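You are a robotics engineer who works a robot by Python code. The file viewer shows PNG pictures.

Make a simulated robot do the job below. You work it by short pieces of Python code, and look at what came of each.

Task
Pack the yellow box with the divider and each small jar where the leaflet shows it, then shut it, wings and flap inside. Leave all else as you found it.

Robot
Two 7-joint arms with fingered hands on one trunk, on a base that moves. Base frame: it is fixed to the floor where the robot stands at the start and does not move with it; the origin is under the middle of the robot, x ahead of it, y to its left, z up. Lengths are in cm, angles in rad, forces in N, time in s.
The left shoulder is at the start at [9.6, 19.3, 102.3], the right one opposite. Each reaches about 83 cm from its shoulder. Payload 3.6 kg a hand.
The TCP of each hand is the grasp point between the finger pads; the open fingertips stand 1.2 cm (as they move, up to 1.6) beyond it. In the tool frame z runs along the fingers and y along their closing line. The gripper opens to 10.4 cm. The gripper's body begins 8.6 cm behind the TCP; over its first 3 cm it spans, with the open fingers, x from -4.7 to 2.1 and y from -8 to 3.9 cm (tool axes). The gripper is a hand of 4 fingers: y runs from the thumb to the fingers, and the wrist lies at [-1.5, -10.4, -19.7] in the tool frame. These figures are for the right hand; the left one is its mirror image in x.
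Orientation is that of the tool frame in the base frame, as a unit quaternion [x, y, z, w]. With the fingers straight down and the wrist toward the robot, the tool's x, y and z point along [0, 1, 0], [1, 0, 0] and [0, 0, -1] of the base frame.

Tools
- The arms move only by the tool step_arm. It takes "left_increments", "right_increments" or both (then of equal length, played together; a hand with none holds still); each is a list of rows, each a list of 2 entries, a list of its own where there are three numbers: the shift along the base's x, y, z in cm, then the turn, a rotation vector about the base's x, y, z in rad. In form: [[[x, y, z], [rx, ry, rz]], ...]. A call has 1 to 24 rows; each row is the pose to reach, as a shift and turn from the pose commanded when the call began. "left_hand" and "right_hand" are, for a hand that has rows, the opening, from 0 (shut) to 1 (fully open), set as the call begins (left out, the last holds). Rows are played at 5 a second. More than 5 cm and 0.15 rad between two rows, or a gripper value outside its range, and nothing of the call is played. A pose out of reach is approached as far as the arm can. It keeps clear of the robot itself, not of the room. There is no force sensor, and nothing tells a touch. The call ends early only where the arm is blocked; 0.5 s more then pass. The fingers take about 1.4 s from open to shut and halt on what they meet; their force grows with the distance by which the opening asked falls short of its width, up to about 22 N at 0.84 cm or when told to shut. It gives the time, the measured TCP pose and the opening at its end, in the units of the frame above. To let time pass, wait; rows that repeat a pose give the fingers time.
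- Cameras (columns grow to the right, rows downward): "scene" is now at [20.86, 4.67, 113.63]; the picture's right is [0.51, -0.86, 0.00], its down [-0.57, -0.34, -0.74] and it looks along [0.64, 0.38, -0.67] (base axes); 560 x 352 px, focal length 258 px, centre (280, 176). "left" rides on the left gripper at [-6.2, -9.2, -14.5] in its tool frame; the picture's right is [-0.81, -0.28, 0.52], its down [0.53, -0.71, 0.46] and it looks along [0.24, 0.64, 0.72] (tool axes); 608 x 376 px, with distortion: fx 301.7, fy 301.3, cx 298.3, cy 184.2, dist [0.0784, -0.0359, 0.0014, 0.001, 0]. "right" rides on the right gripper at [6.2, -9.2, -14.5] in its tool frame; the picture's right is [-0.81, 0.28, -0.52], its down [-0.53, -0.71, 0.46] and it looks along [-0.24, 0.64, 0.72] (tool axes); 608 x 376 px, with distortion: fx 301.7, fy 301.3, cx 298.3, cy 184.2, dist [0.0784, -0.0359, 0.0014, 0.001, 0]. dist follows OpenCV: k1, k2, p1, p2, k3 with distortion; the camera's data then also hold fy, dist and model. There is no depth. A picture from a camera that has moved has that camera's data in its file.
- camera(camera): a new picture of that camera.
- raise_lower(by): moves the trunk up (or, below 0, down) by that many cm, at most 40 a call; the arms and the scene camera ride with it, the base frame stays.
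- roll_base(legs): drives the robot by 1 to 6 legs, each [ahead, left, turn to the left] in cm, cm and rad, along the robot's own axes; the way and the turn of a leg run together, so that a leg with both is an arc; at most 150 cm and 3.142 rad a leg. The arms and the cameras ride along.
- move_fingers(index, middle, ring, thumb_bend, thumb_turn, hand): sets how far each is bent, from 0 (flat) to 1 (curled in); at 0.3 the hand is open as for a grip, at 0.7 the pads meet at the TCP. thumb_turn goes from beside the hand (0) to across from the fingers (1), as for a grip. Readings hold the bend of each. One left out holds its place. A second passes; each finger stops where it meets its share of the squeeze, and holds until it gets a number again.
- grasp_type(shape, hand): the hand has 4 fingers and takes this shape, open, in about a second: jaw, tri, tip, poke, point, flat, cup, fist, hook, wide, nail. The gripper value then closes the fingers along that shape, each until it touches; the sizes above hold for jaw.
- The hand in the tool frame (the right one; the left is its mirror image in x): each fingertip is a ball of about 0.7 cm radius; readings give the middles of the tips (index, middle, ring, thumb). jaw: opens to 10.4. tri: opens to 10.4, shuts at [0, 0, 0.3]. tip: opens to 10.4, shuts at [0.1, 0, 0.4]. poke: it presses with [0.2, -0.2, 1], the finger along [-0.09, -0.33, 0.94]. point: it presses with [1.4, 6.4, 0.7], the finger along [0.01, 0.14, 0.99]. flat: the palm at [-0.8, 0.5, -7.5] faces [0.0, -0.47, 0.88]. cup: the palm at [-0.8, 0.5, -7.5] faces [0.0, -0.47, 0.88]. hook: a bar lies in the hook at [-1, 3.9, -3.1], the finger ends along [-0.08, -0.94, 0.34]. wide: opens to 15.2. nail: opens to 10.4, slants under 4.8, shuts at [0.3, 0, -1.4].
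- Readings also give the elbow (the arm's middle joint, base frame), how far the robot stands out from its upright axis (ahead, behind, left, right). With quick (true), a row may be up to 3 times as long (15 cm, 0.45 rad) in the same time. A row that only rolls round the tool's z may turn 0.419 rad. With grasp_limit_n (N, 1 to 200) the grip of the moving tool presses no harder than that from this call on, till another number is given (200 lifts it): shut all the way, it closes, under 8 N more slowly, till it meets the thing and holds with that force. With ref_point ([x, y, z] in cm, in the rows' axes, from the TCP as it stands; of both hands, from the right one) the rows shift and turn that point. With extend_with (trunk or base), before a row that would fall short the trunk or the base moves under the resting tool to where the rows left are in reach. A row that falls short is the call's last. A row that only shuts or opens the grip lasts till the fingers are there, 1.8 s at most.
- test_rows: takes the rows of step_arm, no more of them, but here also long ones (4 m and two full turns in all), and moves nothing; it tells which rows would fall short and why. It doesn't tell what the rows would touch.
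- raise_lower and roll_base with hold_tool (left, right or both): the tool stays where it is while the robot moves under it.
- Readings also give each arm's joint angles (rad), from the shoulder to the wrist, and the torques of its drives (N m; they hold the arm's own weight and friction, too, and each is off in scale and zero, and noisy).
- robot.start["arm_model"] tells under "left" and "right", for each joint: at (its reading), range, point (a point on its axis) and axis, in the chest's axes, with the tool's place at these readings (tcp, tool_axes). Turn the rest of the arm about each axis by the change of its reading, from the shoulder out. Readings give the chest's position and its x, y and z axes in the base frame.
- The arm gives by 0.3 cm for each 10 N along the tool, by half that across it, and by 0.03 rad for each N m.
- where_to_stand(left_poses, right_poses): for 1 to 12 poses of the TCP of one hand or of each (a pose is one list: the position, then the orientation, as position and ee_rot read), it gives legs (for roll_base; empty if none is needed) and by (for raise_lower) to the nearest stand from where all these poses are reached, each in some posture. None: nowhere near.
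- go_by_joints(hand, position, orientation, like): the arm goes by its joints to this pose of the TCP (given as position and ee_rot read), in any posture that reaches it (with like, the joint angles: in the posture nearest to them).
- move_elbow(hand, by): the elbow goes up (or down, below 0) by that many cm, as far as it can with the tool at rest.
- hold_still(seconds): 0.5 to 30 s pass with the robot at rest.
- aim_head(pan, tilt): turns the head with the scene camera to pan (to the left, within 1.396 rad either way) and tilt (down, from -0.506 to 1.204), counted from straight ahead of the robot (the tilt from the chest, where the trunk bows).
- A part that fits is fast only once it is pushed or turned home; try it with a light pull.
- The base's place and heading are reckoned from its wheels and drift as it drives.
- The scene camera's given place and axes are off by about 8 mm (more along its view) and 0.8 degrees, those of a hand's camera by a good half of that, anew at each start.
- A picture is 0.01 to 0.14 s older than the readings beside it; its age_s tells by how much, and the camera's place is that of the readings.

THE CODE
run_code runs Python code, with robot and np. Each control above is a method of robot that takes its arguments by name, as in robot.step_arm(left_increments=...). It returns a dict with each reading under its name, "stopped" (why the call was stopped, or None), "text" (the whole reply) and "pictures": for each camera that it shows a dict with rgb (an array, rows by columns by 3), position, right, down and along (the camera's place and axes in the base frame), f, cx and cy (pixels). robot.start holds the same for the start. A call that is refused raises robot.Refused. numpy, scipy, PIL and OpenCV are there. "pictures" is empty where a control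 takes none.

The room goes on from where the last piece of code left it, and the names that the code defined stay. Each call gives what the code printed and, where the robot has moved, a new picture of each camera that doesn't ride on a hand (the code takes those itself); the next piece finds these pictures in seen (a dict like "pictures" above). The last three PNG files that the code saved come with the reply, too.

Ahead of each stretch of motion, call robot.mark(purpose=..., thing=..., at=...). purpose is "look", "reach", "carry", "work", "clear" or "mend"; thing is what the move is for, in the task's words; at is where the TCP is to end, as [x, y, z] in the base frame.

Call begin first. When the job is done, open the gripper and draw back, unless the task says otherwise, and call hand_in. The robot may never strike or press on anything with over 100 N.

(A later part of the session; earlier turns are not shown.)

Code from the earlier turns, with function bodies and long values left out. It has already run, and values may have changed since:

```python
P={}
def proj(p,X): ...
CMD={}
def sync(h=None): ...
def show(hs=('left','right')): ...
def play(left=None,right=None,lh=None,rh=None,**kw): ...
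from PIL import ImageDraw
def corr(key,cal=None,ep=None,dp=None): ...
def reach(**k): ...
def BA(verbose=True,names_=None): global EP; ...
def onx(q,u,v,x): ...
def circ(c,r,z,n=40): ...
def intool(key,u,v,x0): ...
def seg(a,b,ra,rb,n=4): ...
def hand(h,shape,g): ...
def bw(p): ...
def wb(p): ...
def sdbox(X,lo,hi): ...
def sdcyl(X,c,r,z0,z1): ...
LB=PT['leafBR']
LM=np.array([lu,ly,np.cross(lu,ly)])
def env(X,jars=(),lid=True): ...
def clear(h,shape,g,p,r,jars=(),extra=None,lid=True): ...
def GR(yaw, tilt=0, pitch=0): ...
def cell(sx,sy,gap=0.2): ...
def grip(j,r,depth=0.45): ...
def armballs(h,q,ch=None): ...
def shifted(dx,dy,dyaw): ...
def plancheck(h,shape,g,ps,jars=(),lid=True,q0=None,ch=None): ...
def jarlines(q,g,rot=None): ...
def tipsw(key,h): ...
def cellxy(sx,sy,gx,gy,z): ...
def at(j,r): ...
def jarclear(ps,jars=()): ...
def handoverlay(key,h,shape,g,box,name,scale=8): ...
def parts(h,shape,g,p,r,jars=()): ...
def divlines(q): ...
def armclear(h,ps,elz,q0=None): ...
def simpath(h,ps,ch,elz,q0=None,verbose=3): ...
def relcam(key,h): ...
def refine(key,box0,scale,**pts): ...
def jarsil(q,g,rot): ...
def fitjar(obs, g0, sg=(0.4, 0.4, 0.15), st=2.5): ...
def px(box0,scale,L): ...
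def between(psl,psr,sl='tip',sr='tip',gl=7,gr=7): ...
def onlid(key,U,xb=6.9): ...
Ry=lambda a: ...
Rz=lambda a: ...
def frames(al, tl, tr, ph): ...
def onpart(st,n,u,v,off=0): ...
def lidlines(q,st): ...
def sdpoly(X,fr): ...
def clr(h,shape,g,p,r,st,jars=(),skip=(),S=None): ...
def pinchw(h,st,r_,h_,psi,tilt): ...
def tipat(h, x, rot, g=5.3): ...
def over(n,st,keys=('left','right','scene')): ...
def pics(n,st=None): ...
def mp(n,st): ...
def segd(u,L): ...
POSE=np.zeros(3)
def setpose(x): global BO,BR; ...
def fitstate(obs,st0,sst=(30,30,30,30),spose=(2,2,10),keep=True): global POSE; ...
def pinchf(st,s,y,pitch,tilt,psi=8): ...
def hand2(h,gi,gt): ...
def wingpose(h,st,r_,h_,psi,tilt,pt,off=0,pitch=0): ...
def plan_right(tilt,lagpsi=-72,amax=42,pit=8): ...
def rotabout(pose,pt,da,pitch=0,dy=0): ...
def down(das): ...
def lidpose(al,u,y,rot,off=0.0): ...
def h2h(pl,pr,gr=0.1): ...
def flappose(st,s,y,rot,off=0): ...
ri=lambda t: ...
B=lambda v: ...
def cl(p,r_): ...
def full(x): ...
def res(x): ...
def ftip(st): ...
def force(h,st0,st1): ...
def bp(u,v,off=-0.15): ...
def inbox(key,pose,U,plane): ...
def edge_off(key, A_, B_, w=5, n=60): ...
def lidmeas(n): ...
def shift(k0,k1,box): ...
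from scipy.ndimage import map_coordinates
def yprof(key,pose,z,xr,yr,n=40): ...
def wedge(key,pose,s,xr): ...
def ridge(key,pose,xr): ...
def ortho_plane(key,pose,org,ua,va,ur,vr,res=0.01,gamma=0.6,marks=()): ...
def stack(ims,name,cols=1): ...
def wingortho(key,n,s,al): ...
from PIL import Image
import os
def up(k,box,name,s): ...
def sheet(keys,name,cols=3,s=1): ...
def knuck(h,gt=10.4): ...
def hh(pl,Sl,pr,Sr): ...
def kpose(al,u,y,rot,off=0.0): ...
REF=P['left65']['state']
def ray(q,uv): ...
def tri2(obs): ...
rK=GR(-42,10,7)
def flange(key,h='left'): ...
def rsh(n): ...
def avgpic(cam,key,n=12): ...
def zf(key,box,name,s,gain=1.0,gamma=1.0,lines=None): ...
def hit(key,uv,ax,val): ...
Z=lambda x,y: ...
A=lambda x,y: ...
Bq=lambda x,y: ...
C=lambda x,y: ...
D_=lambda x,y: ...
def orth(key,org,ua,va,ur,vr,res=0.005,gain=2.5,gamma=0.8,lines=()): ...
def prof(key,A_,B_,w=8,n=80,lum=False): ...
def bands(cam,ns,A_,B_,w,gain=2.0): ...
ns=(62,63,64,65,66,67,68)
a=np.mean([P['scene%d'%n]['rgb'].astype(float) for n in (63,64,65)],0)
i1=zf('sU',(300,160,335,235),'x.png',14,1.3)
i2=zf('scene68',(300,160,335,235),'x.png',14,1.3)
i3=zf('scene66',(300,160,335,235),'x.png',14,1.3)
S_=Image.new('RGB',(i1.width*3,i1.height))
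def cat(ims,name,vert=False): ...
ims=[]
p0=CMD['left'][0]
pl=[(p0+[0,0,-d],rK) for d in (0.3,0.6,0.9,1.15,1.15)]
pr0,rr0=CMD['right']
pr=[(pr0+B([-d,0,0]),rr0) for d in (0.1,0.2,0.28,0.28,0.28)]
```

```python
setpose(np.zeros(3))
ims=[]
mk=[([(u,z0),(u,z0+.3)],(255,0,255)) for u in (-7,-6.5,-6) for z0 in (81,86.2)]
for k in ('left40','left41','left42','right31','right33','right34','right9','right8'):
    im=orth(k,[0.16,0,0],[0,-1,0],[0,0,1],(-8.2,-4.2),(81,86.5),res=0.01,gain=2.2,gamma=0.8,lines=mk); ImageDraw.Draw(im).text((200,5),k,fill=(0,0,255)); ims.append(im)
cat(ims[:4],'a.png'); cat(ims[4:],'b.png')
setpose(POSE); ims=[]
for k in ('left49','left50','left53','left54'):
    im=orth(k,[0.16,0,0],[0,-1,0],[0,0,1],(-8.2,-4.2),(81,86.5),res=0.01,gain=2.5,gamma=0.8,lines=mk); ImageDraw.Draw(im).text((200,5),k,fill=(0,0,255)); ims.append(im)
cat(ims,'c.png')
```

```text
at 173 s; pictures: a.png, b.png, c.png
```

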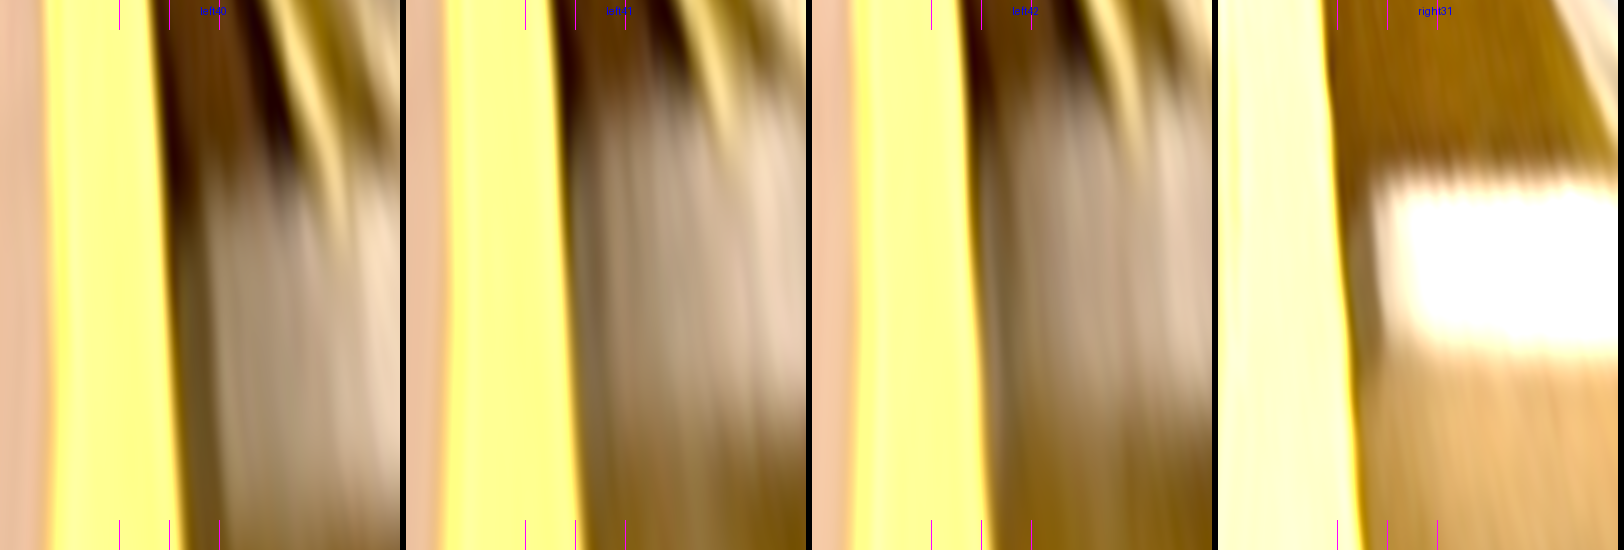

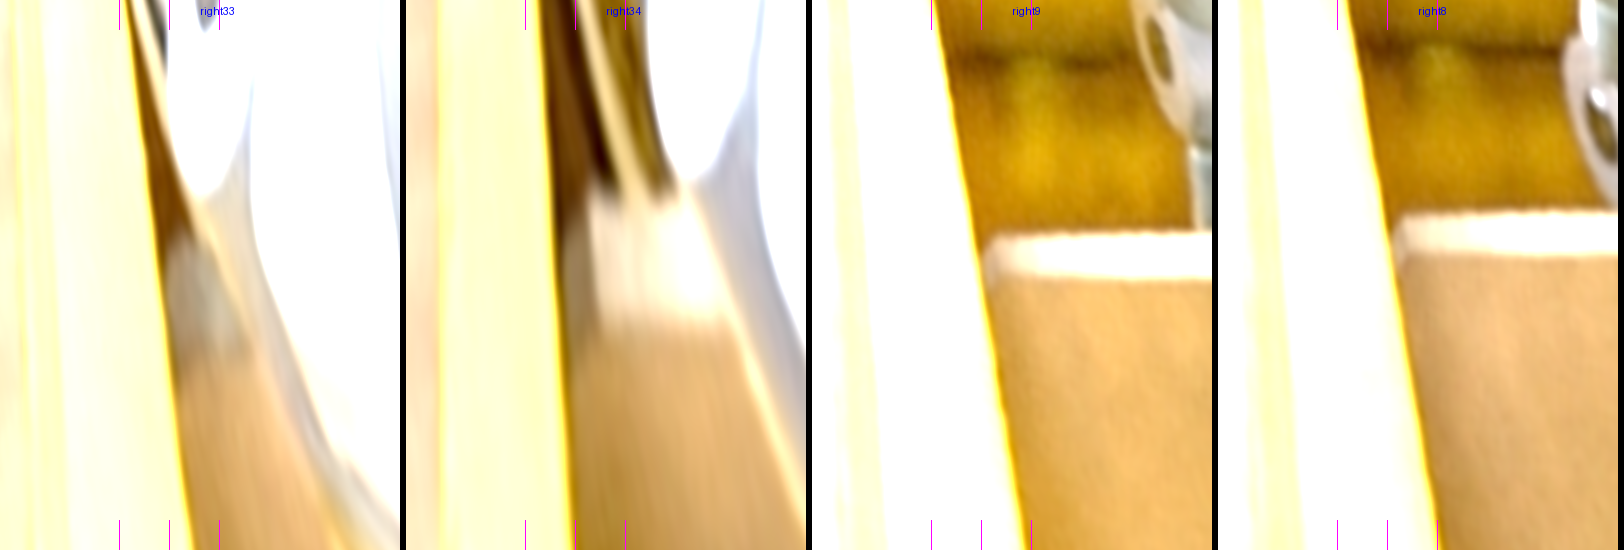

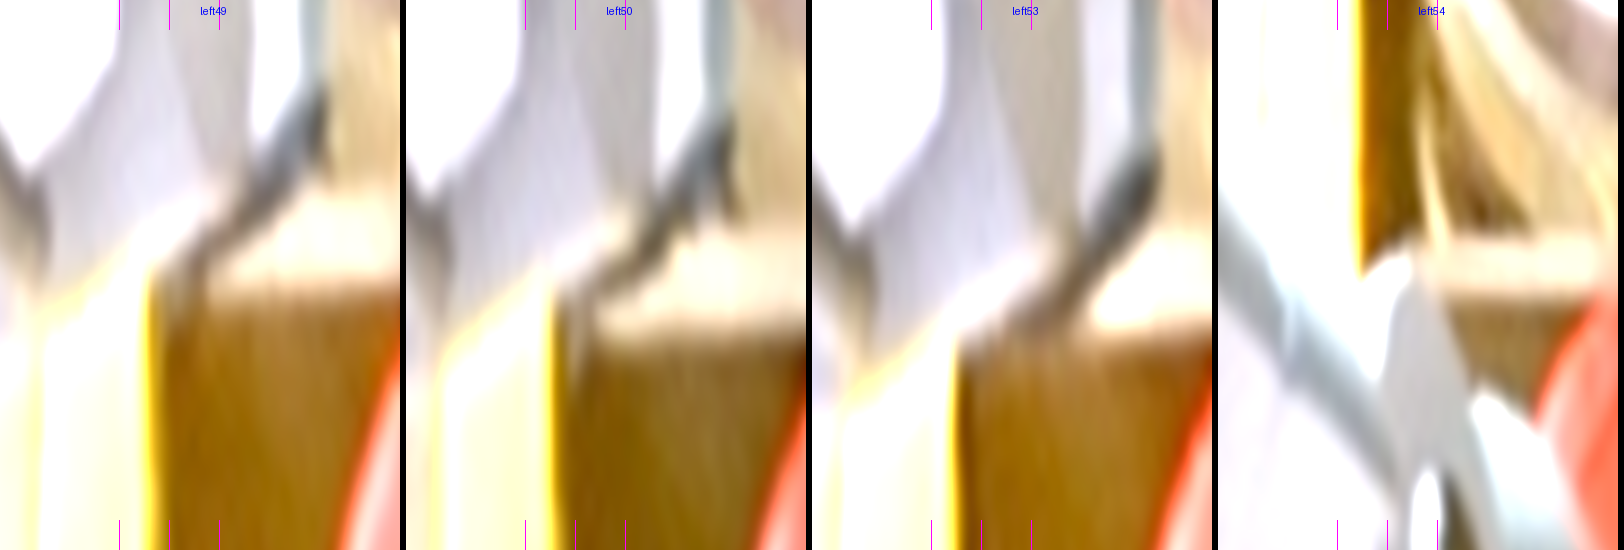

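```python
st=(64.4,88,88,104)
a0=wb(onpart(st,'wL',0,12.7)); a1=wb(onpart(st,'wL',5.9,10.6)); print(a0,a1); e=(a0-a1); e[1]=0; e/=np.linalg.norm(e)
ims=[]
mk=[([(u,z0),(u,z0+.2)],(255,0,255)) for u in (-7,-6.5,-6) for z0 in (-7,0.8)]
for k,g in (('left68',2.2),('right68',2.2),('left65',2.2),('scene68',2.0)):
    im=orth(k,[a0[0],0,a0[2]],[0,-1,0],e,(-7.6,-5.6),(-7,1),res=0.006,gain=g,gamma=0.8,lines=mk); ImageDraw.Draw(im).text((200,5),k,fill=(0,0,255)); ims.append(im)
cat(ims,'a.png')
cat([zf('right13',(205,180,300,260),'x.png',8,1.5),zf('right13',(360,270,440,340),'x.png',9,1.5)],'b.png')
cat([zf('right2',(150,150,330,320),'x.png',5,1.2),zf('left2',(335,25,470,160),'x.png',7,1.8)],'c.png')
os.remove('x.png')
```

```text
[-4.55  6.5  91.54] [-5.21  6.71 85.31]
at 173 s; pictures: a.png, b.png, c.png
```

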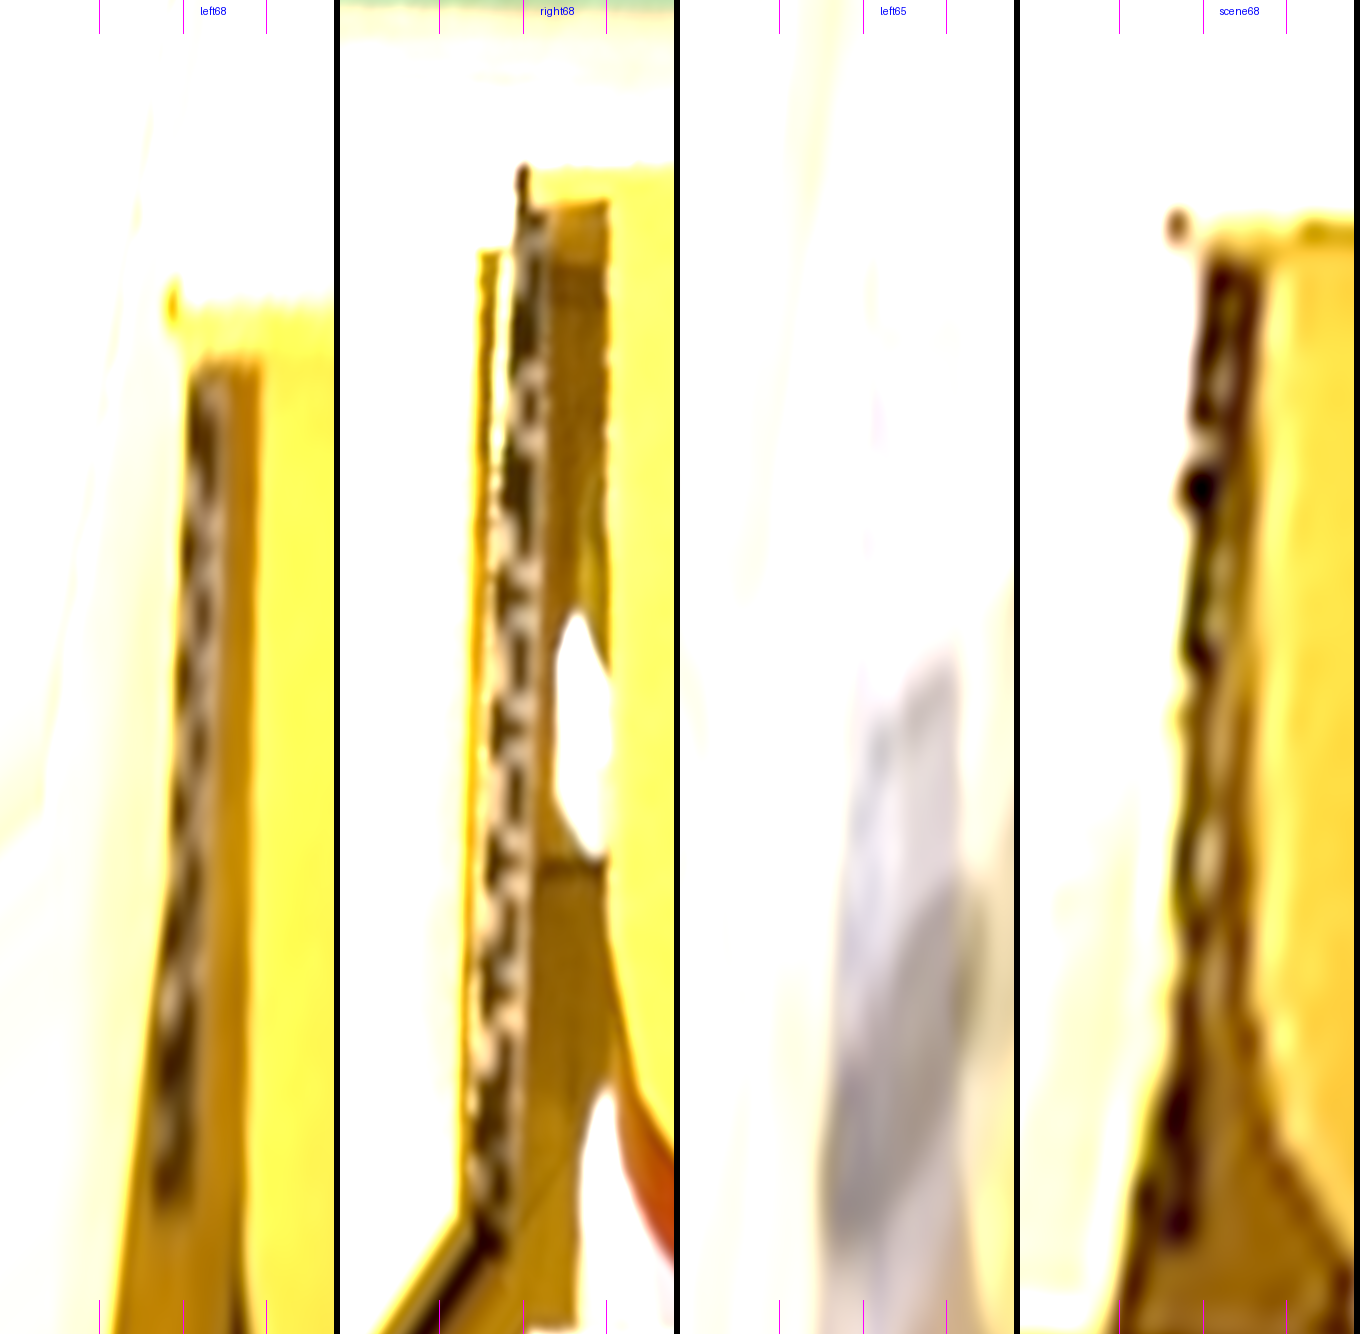

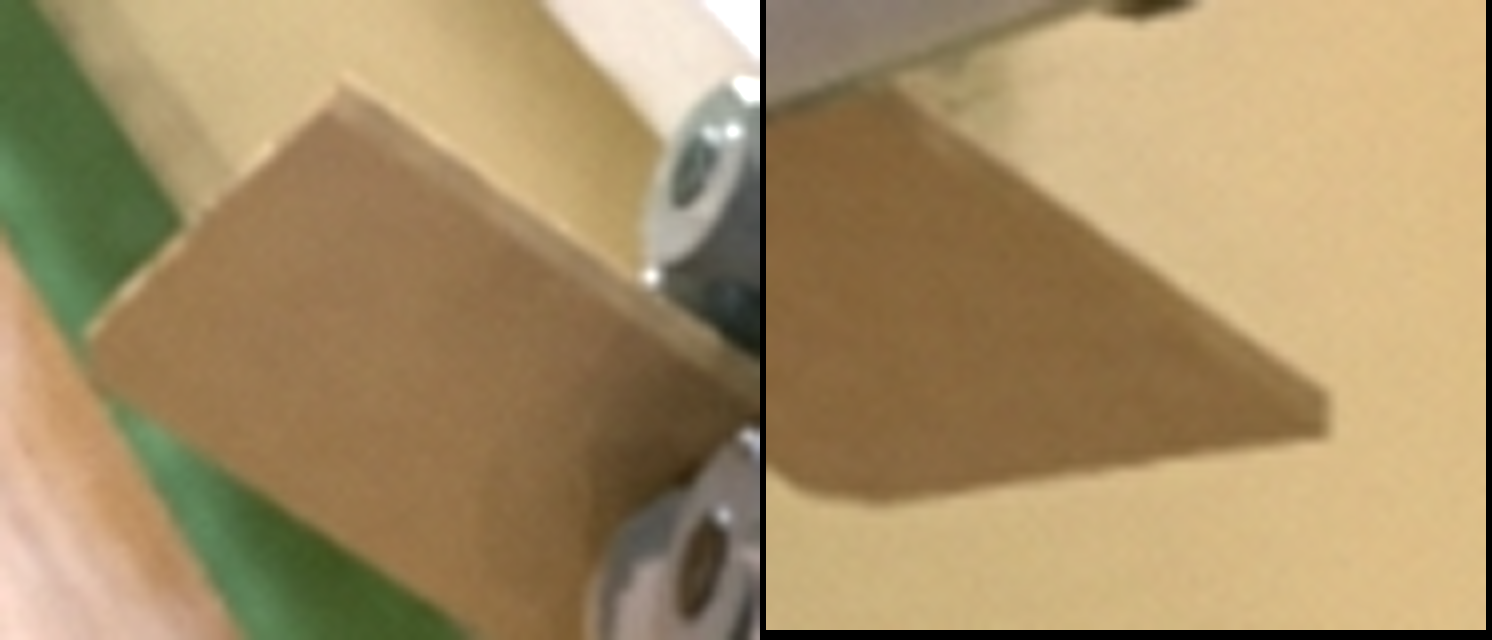

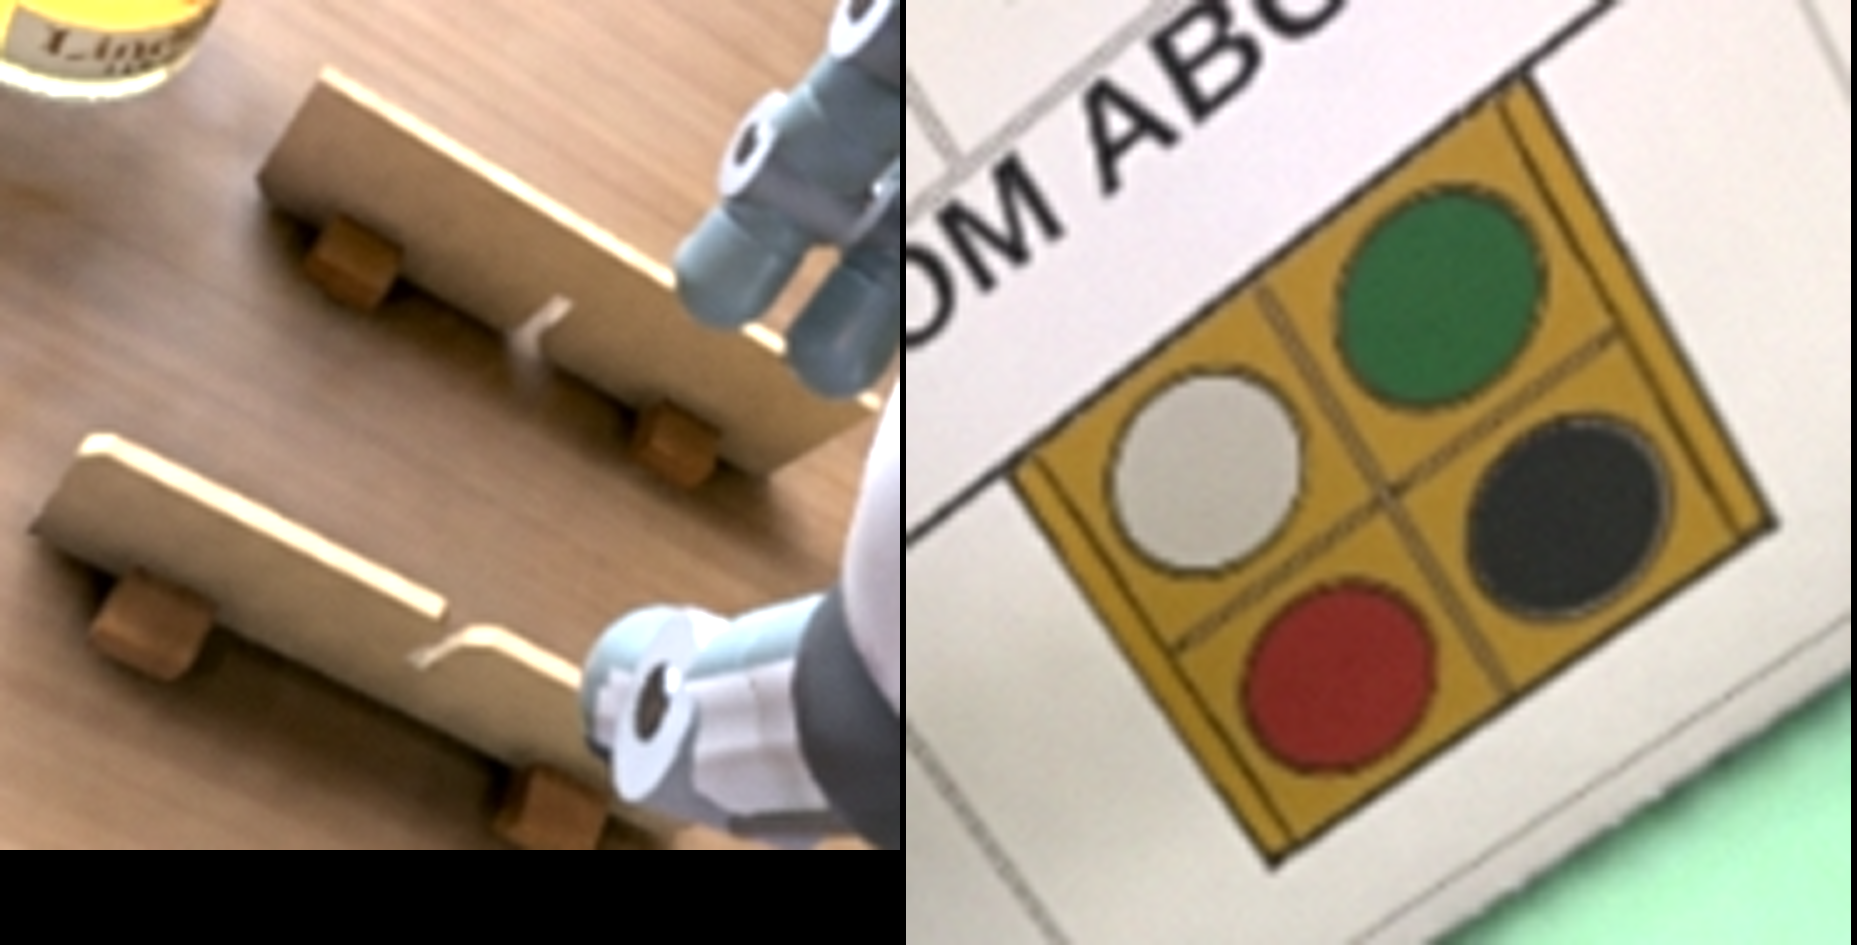

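```python
p0=CMD['left'][0]; pl=[(p0+[0,0,-d],rK) for d in (0.25,0.5,0.75,0.95,0.95)]
pr0,rr0=CMD['right']; pr=[(pr0+B([-d,0,0]),rr0) for d in (0.15,0.35,0.55,0.55,0.55)]
ok=reach(right=pr,left=pl); print(ok)
if ok:
    play(left=pl,right=pr); show(['left','right']); pics(70); print(lidmeas(70)); print('F',force('left',REF,P['left70']['state']),P['left70']['state']['left_joint torques'])
    try: rsh(70)
    except Exception as e: print(e)
    up('right70',(0,0,608,376),'v_right.png',2); up('scene70',(140,60,420,280),'v_scene.png',4); up('left70',(0,0,608,376),'v_left.png',2)
```

```text
every row is in reach
left fingertips at the last pose, as now bent (base frame): [[55.9, 26.1, 91.5], [56.7, 27.4, 91.2], [57.6, 28.8, 91.5], [56.1, 23.4, 87.8]]
right fingertips at the last pose, as now bent (base frame): [[50.3, 21.9, 87.8], [45.1, 22.0, 89.3], [43.6, 21.4, 88.2], [49.2, 24.2, 87.2]]
True
STOPPED stopped in row 3 (left hand): the arm was blocked; the commanded pose is now the measured one
time_s: 174.4
left_position: [56.15, 25.43, 89.14]
left_ee_rot: [0.905, 0.41, -0.111, 0.003]
left_finger_gap: 9.58
left_shape: fist
left_bend: [1.0, 1.0, 1.0, 0.85, 0.88]
left_fingertips: [[-0.66, -0.42, -5.78], [0.94, -0.73, -5.77], [2.44, -0.95, -6.32], [-1.58, 1.64, -1.67]]
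left_joint angles: [-0.508, 2.45, 1.246, 1.897, 1.789, -0.843, 0.513]
left_joint torques: [10.92, 4.0, 5.5, 1.48, 0.17, -0.2, 0.15]
left_elbow: [38.73, 60.11, 112.08]
right_position: [49.99, 22.72, 87.56]
right_ee_rot: [0.84, 0.213, 0.5, -0.003]
right_finger_gap: 1.23
right_shape: tip
right_bend: [0.65, 0.93, 0.95, 0.65, 1.0]
right_fingertips: [[0.18, 1.37, 0.4], [-0.86, -0.43, -4.76], [-2.48, -0.68, -5.45], [-0.02, -1.41, 0.29]]
right_joint angles: [0.965, -0.03, -1.131, 2.34, -1.168, -1.974, 1.778]
right_joint torques: [6.27, -4.91, 1.91, 3.19, -0.53, 0.79, 0.05]
right_elbow: [25.68, 7.56, 73.3]
left joints allow a turn about the tool's z of: [1.047, -0.524]
right joints allow a turn about the tool's z of: [0.524, -1.047]
trunk travel left (down, up): [-25.3, 28.4]
robot x, y, heading: [5.38, 23.36, -0.001]
stands out: [58.1, 29.2, 44.0, 26.0]
chest position: [13.26, 23.17, 103.61]
chest axes: [[0.8026, -0.0015, -0.5965], [0.0018, 1.0, 0.0], [0.5965, -0.0011, 0.8026]]
head pan, tilt: [0.002, 0.702]
stopped in row 3 (left hand): the arm was blocked; the commanded pose is now the measured one
t 174.4 stopped stopped in row 3 (left hand): the arm was blocked; the commanded pose is now the measured one
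left [56.15 25.43 89.14] rpy [-11.78   4.91 -41.76] cmd [55.46 25.97 85.67] gap 9.58 fist elbow [38.73, 60.11, 112.08] 
   q [-0.508, 2.45, 1.246, 1.897, 1.789, -0.843, 0.513] tips [[-0.66, -0.42, -5.78], [0.94, -0.73, -5.77], [2.44, -0.95, -6.32], [-1.58, 1.64, -1.67]]
right [49.99 22.72 87.56] rpy [ 59.23 -11.99 -68.38] cmd [49.6  23.   87.59] gap 1.23 tip elbow [25.68, 7.56, 73.3] 
   q [0.965, -0.03, -1.131, 2.34, -1.168, -1.974, 1.778] tips [[0.18, 1.37, 0.4], [-0.86, -0.43, -4.76], [-2.48, -0.68, -5.45], [-0.02, -1.41, 0.29]]
{'lid': -0.26, 'bottom': -0.23, 'hinge': -0.57}
F [ 6.4 -1.6  3.6] [10.92, 4.0, 5.5, 1.48, 0.17, -0.2, 0.15]
70 lid corner L [-2.7   1.64] lid corner R [-2.16  0.92] rim [-3.34 -0.21] rim2 [-4.71  0.01] bg [-0.9   0.48]
at 174 s; pictures: scene, v_right.png, v_scene.png, v_left.png
```

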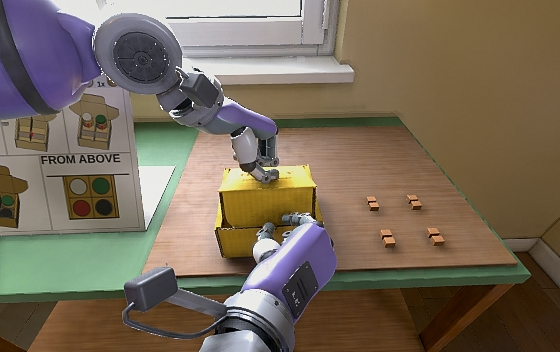

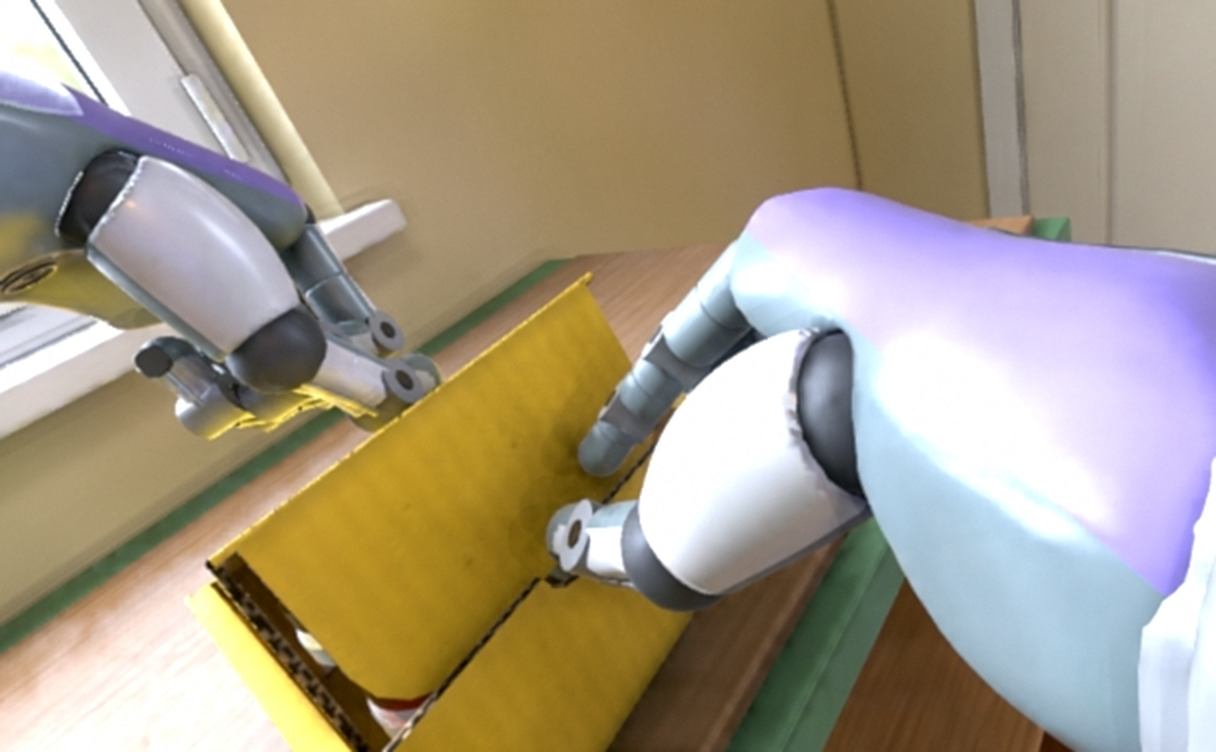

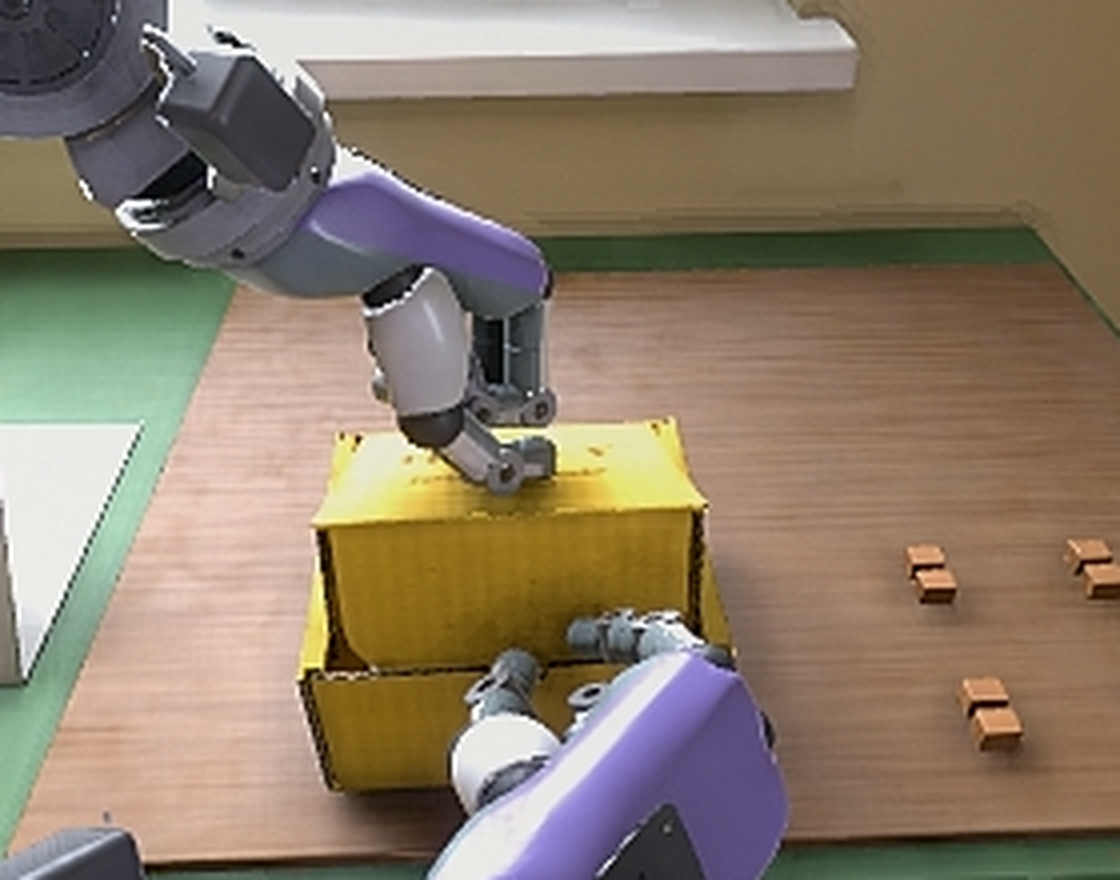

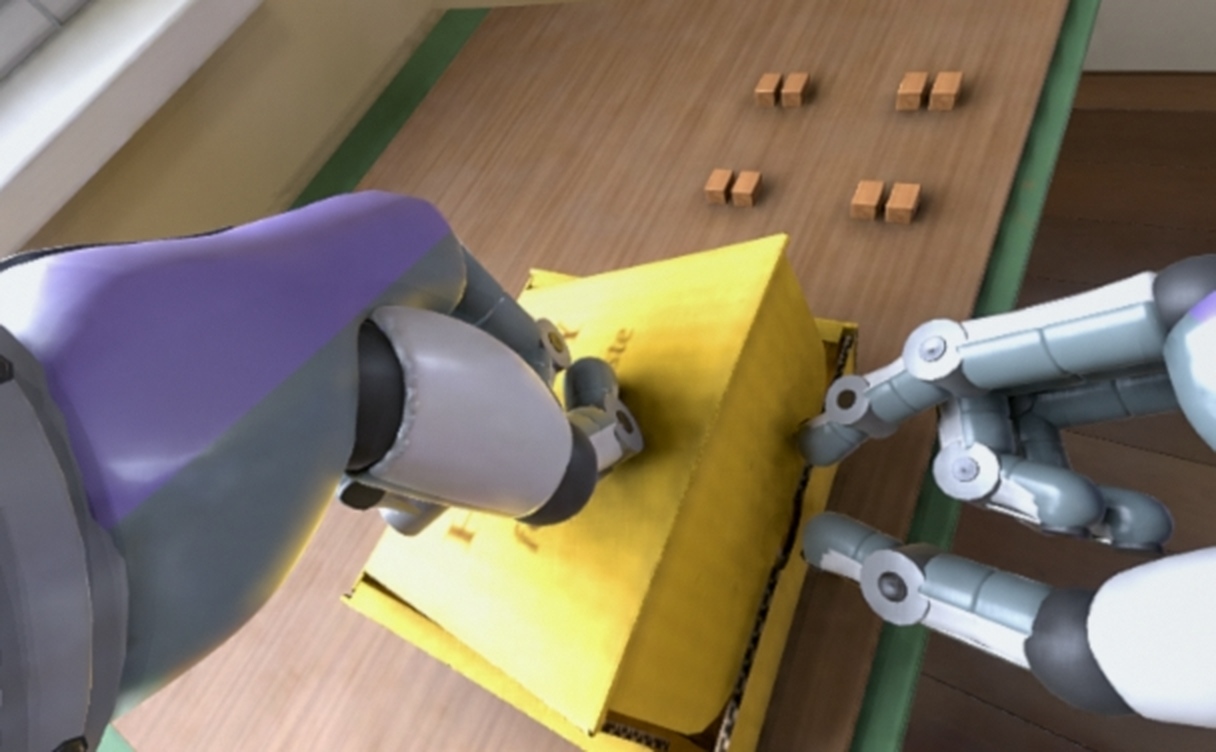

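```python
sync('left'); sync('right'); show(['left','right'])
for c in ('right','left','scene'): avgpic(c,c+'71',16)
def prof(key,A_,B_,w=8,n=80,lum=False):
    g=(P[key]['avg'] if ('avg' in P[key] and key!='left65') else P[key]['rgb']).astype(float); A_=np.array(A_,float);B_=np.array(B_,float); e=(B_-A_)/np.linalg.norm(B_-A_); nn=np.array([-e[1],e[0]])
    ts=np.linspace(-w,w,int(20*w)+1); pts=A_+np.outer(np.linspace(0,1,n),B_-A_); X=pts[:,None]+ts[None,:,None]*nn
    return ts,np.stack([map_coordinates(g[...,c],[X[...,1]-.5,X[...,0]-.5],order=3).mean(0) for c in range(3)],1)
ns=(63,64,65,66,68,69,71)
for A_,B_ in [((135,315),(160,344)),((160,344),(184,372))]:
    print(A_,B_); bands('right',ns,A_,B_,32)
mk=[([(u,z0),(u,z0+.2)],(255,0,255)) for u in (-7,-6.5,-6) for z0 in (81.5,84.8)]
P['rU']=dict(P['right65']); P['rU']['avg']=np.mean([P['right%d'%n]['rgb'].astype(float) for n in (63,64,65)],0)
ims=[orth(k,[0.3,0,0],[0,-1,0],[0,0,1],(-7.3,-5.3),(81.5,85),res=0.004,gain=3.0,lines=mk) for k in ('rU','right68','right71')]
cat(ims,'a.png')
```

```text
t 174.4 stopped None
left [56.15 25.43 89.14] rpy [-11.78   4.91 -41.76] cmd [56.15 25.43 89.14] gap 9.58 fist elbow [38.73, 60.11, 112.08] 
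   q [-0.508, 2.45, 1.246, 1.897, 1.789, -0.843, 0.513] tips [[-0.66, -0.42, -5.78], [0.94, -0.73, -5.77], [2.44, -0.95, -6.32], [-1.58, 1.64, -1.67]]
right [49.99 22.72 87.56] rpy [ 59.23 -11.99 -68.38] cmd [49.99 22.72 87.56] gap 1.23 tip elbow [25.68, 7.56, 73.3] 
   q [0.965, -0.03, -1.131, 2.34, -1.168, -1.974, 1.778] tips [[0.18, 1.37, 0.4], [-0.86, -0.43, -4.76], [-2.48, -0.68, -5.45], [-0.02, -1.41, 0.29]]
right71 std 4.73
left71 std 4.66
scene71 std 0.73
(135, 315) (160, 344)
63 ['-16.80v', '-8.91v', '-5.78^', '-3.54v', '+1.54^', '+5.37^']
64 ['-16.86v', '-8.98v', '-5.83^', '-3.55v', '+1.52^', '+5.33^']
65 ['-16.74v', '-8.87v', '-5.74^', '-3.34v', '+1.71^', '+5.40^']
66 ['-17.29v', '-9.27v', '-6.39^', '-3.99v', '+1.10^', '+4.91^']
68 ['-17.46v', '-9.32v', '-6.52^', '-4.14v', '+0.89^', '+2.77v', '+4.90^']
69 ['-15.71v', '-8.04v', '-4.19^', '-1.98v', '+3.10^', '+6.67^']
71 ['-7.19v', '-2.79^', '-0.52v', '+4.60^', '+7.74^']
(160, 344) (184, 372)
63 ['-13.30v', '-4.82^', '-2.29v', '+2.18^', '+5.51^', '+27.15v', '+31.55v']
64 ['-13.29v', '-4.86^', '-2.35v', '+2.05^', '+3.85v', '+5.18^', '+31.55v']
65 ['-13.21v', '-4.82^', '-2.32v', '+2.21^', '+5.52^', '+27.15v', '+31.55v']
66 ['-13.66v', '-5.36^', '-2.79v', '+1.66^', '+3.39v', '+4.81^', '+26.65v', '+31.55v']
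68 ['-13.68v', '-5.33^', '-2.77v', '+1.59^', '+3.40v', '+4.83^', '+27.15v', '+31.55v']
69 ['-11.95v', '-3.03^', '-0.53v', '+4.04^', '+6.87^', '+28.25v', '+31.55v']
71 ['-10.90v', '-1.78^', '+0.75v', '+5.24^', '+8.33^', '+30.45v']
at 174 s; pictures: left71.png, scene71.png, a.png
```

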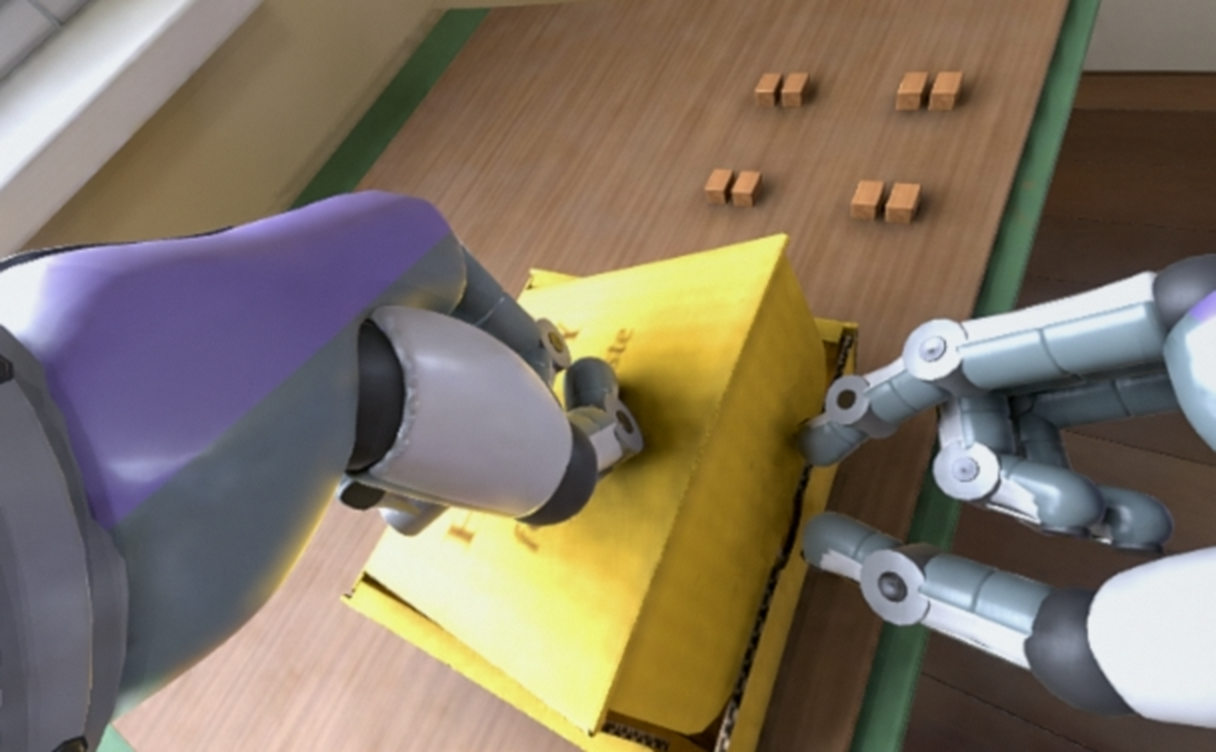

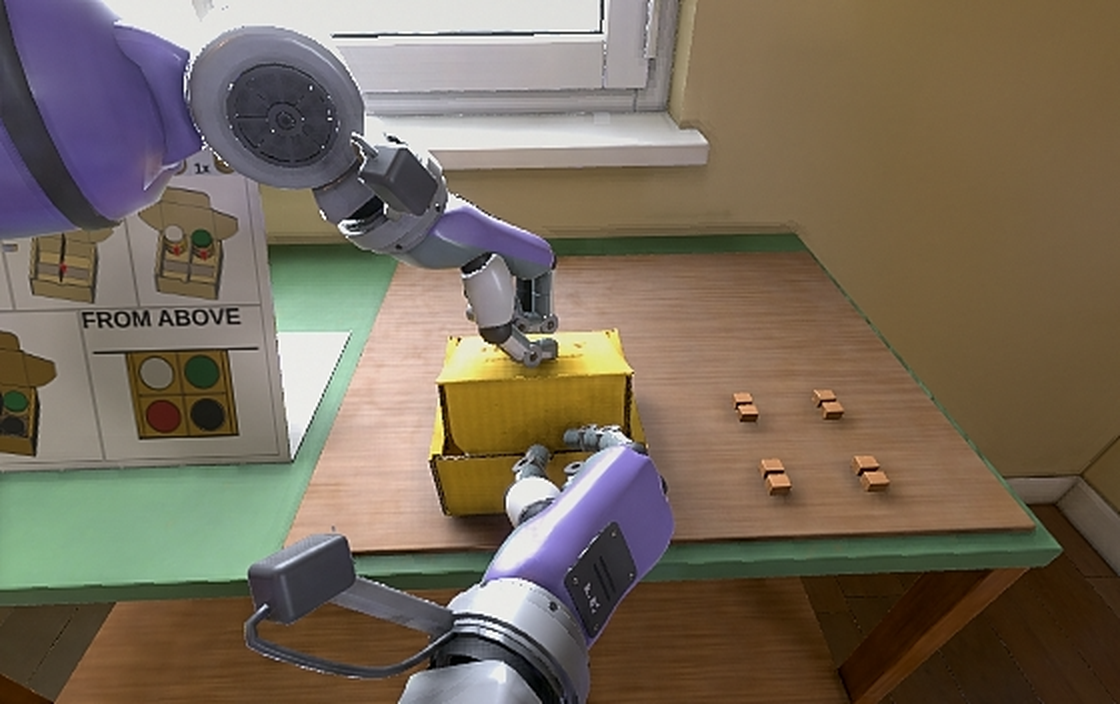

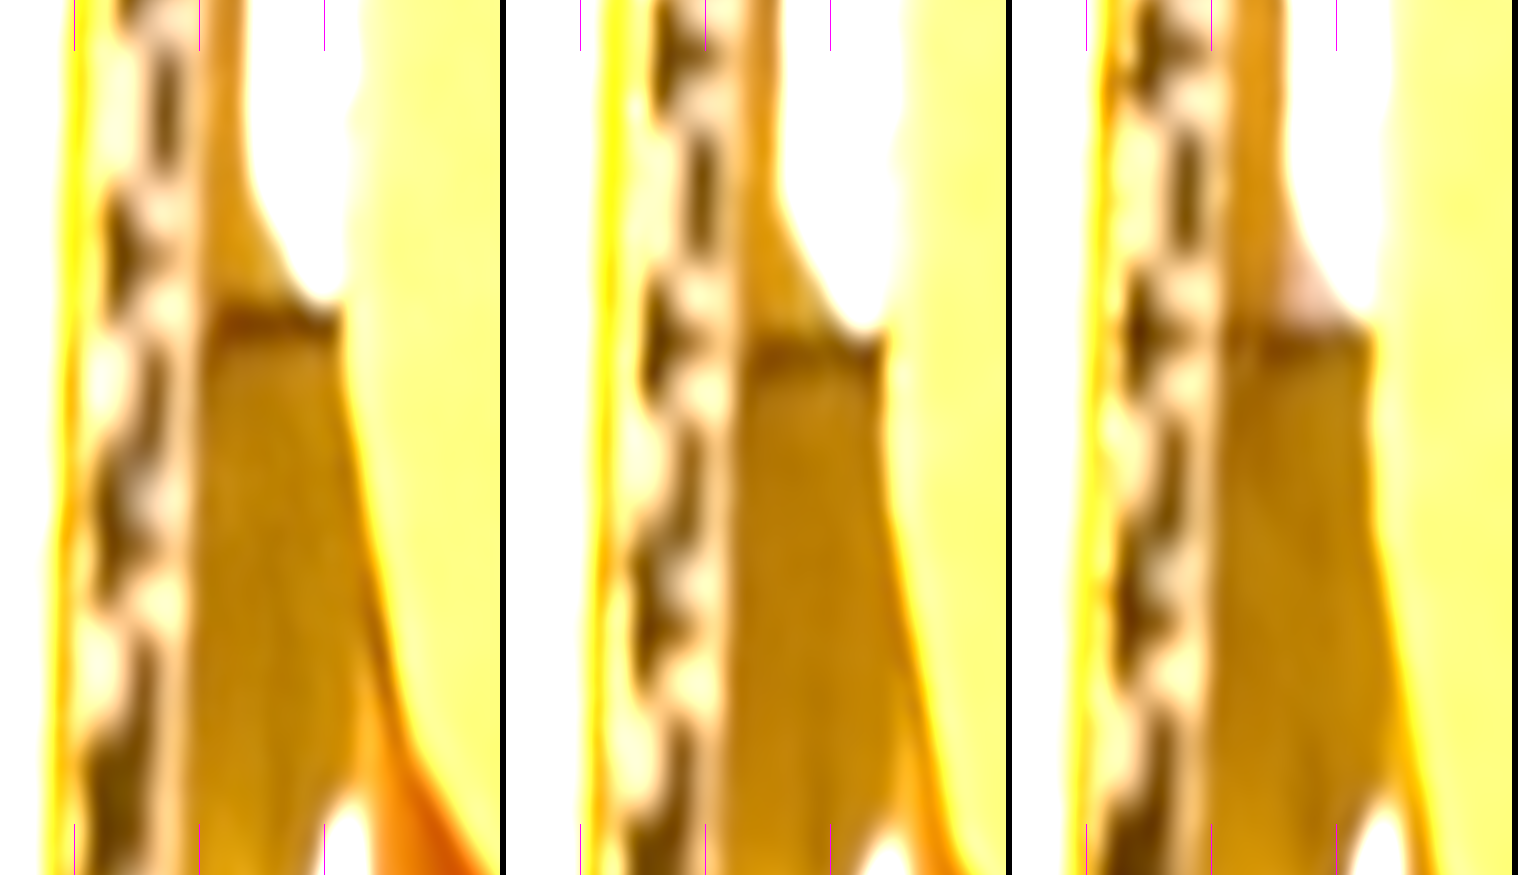

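```python
def undist(key):
    p=P[key]; K=np.array([[p['f'],0,p['cx']],[0,p['fy'],p['cy']],[0,0,1]]); return K,np.array(p['dist'],float)
print(LB,LM)
def leaf(key,ur,vr,res=0.015):
    q=corr(key); us=np.arange(*ur,res); vs=np.arange(*vr,res)[::-1]
    G=LB+us[None,:,None]*LM[0]+vs[:,None,None]*LM[1]; U=proj(q,G.reshape(-1,3)); g=P[key]['rgb'].astype(float)
    a=np.stack([map_coordinates(g[...,c],[U[:,1]-.5,U[:,0]-.5],order=3,mode='constant') for c in range(3)],1).reshape(len(vs),len(us),3); return Image.fromarray(np.clip(a*1.4,0,255).astype(np.uint8))
cat([leaf(k,(0,16),(0,16),0.03) for k in ('left2','right15','left0')],'a.png')
sheet(['left0','left36','right0','right24','right28','right29'],'b.png')
```

```text
[56.78 46.48 78.23] [[ 0.49  0.01  0.87]
 [-0.03  1.    0.01]
 [-0.87 -0.03  0.49]]
at 174 s; pictures: a.png, b.png
```

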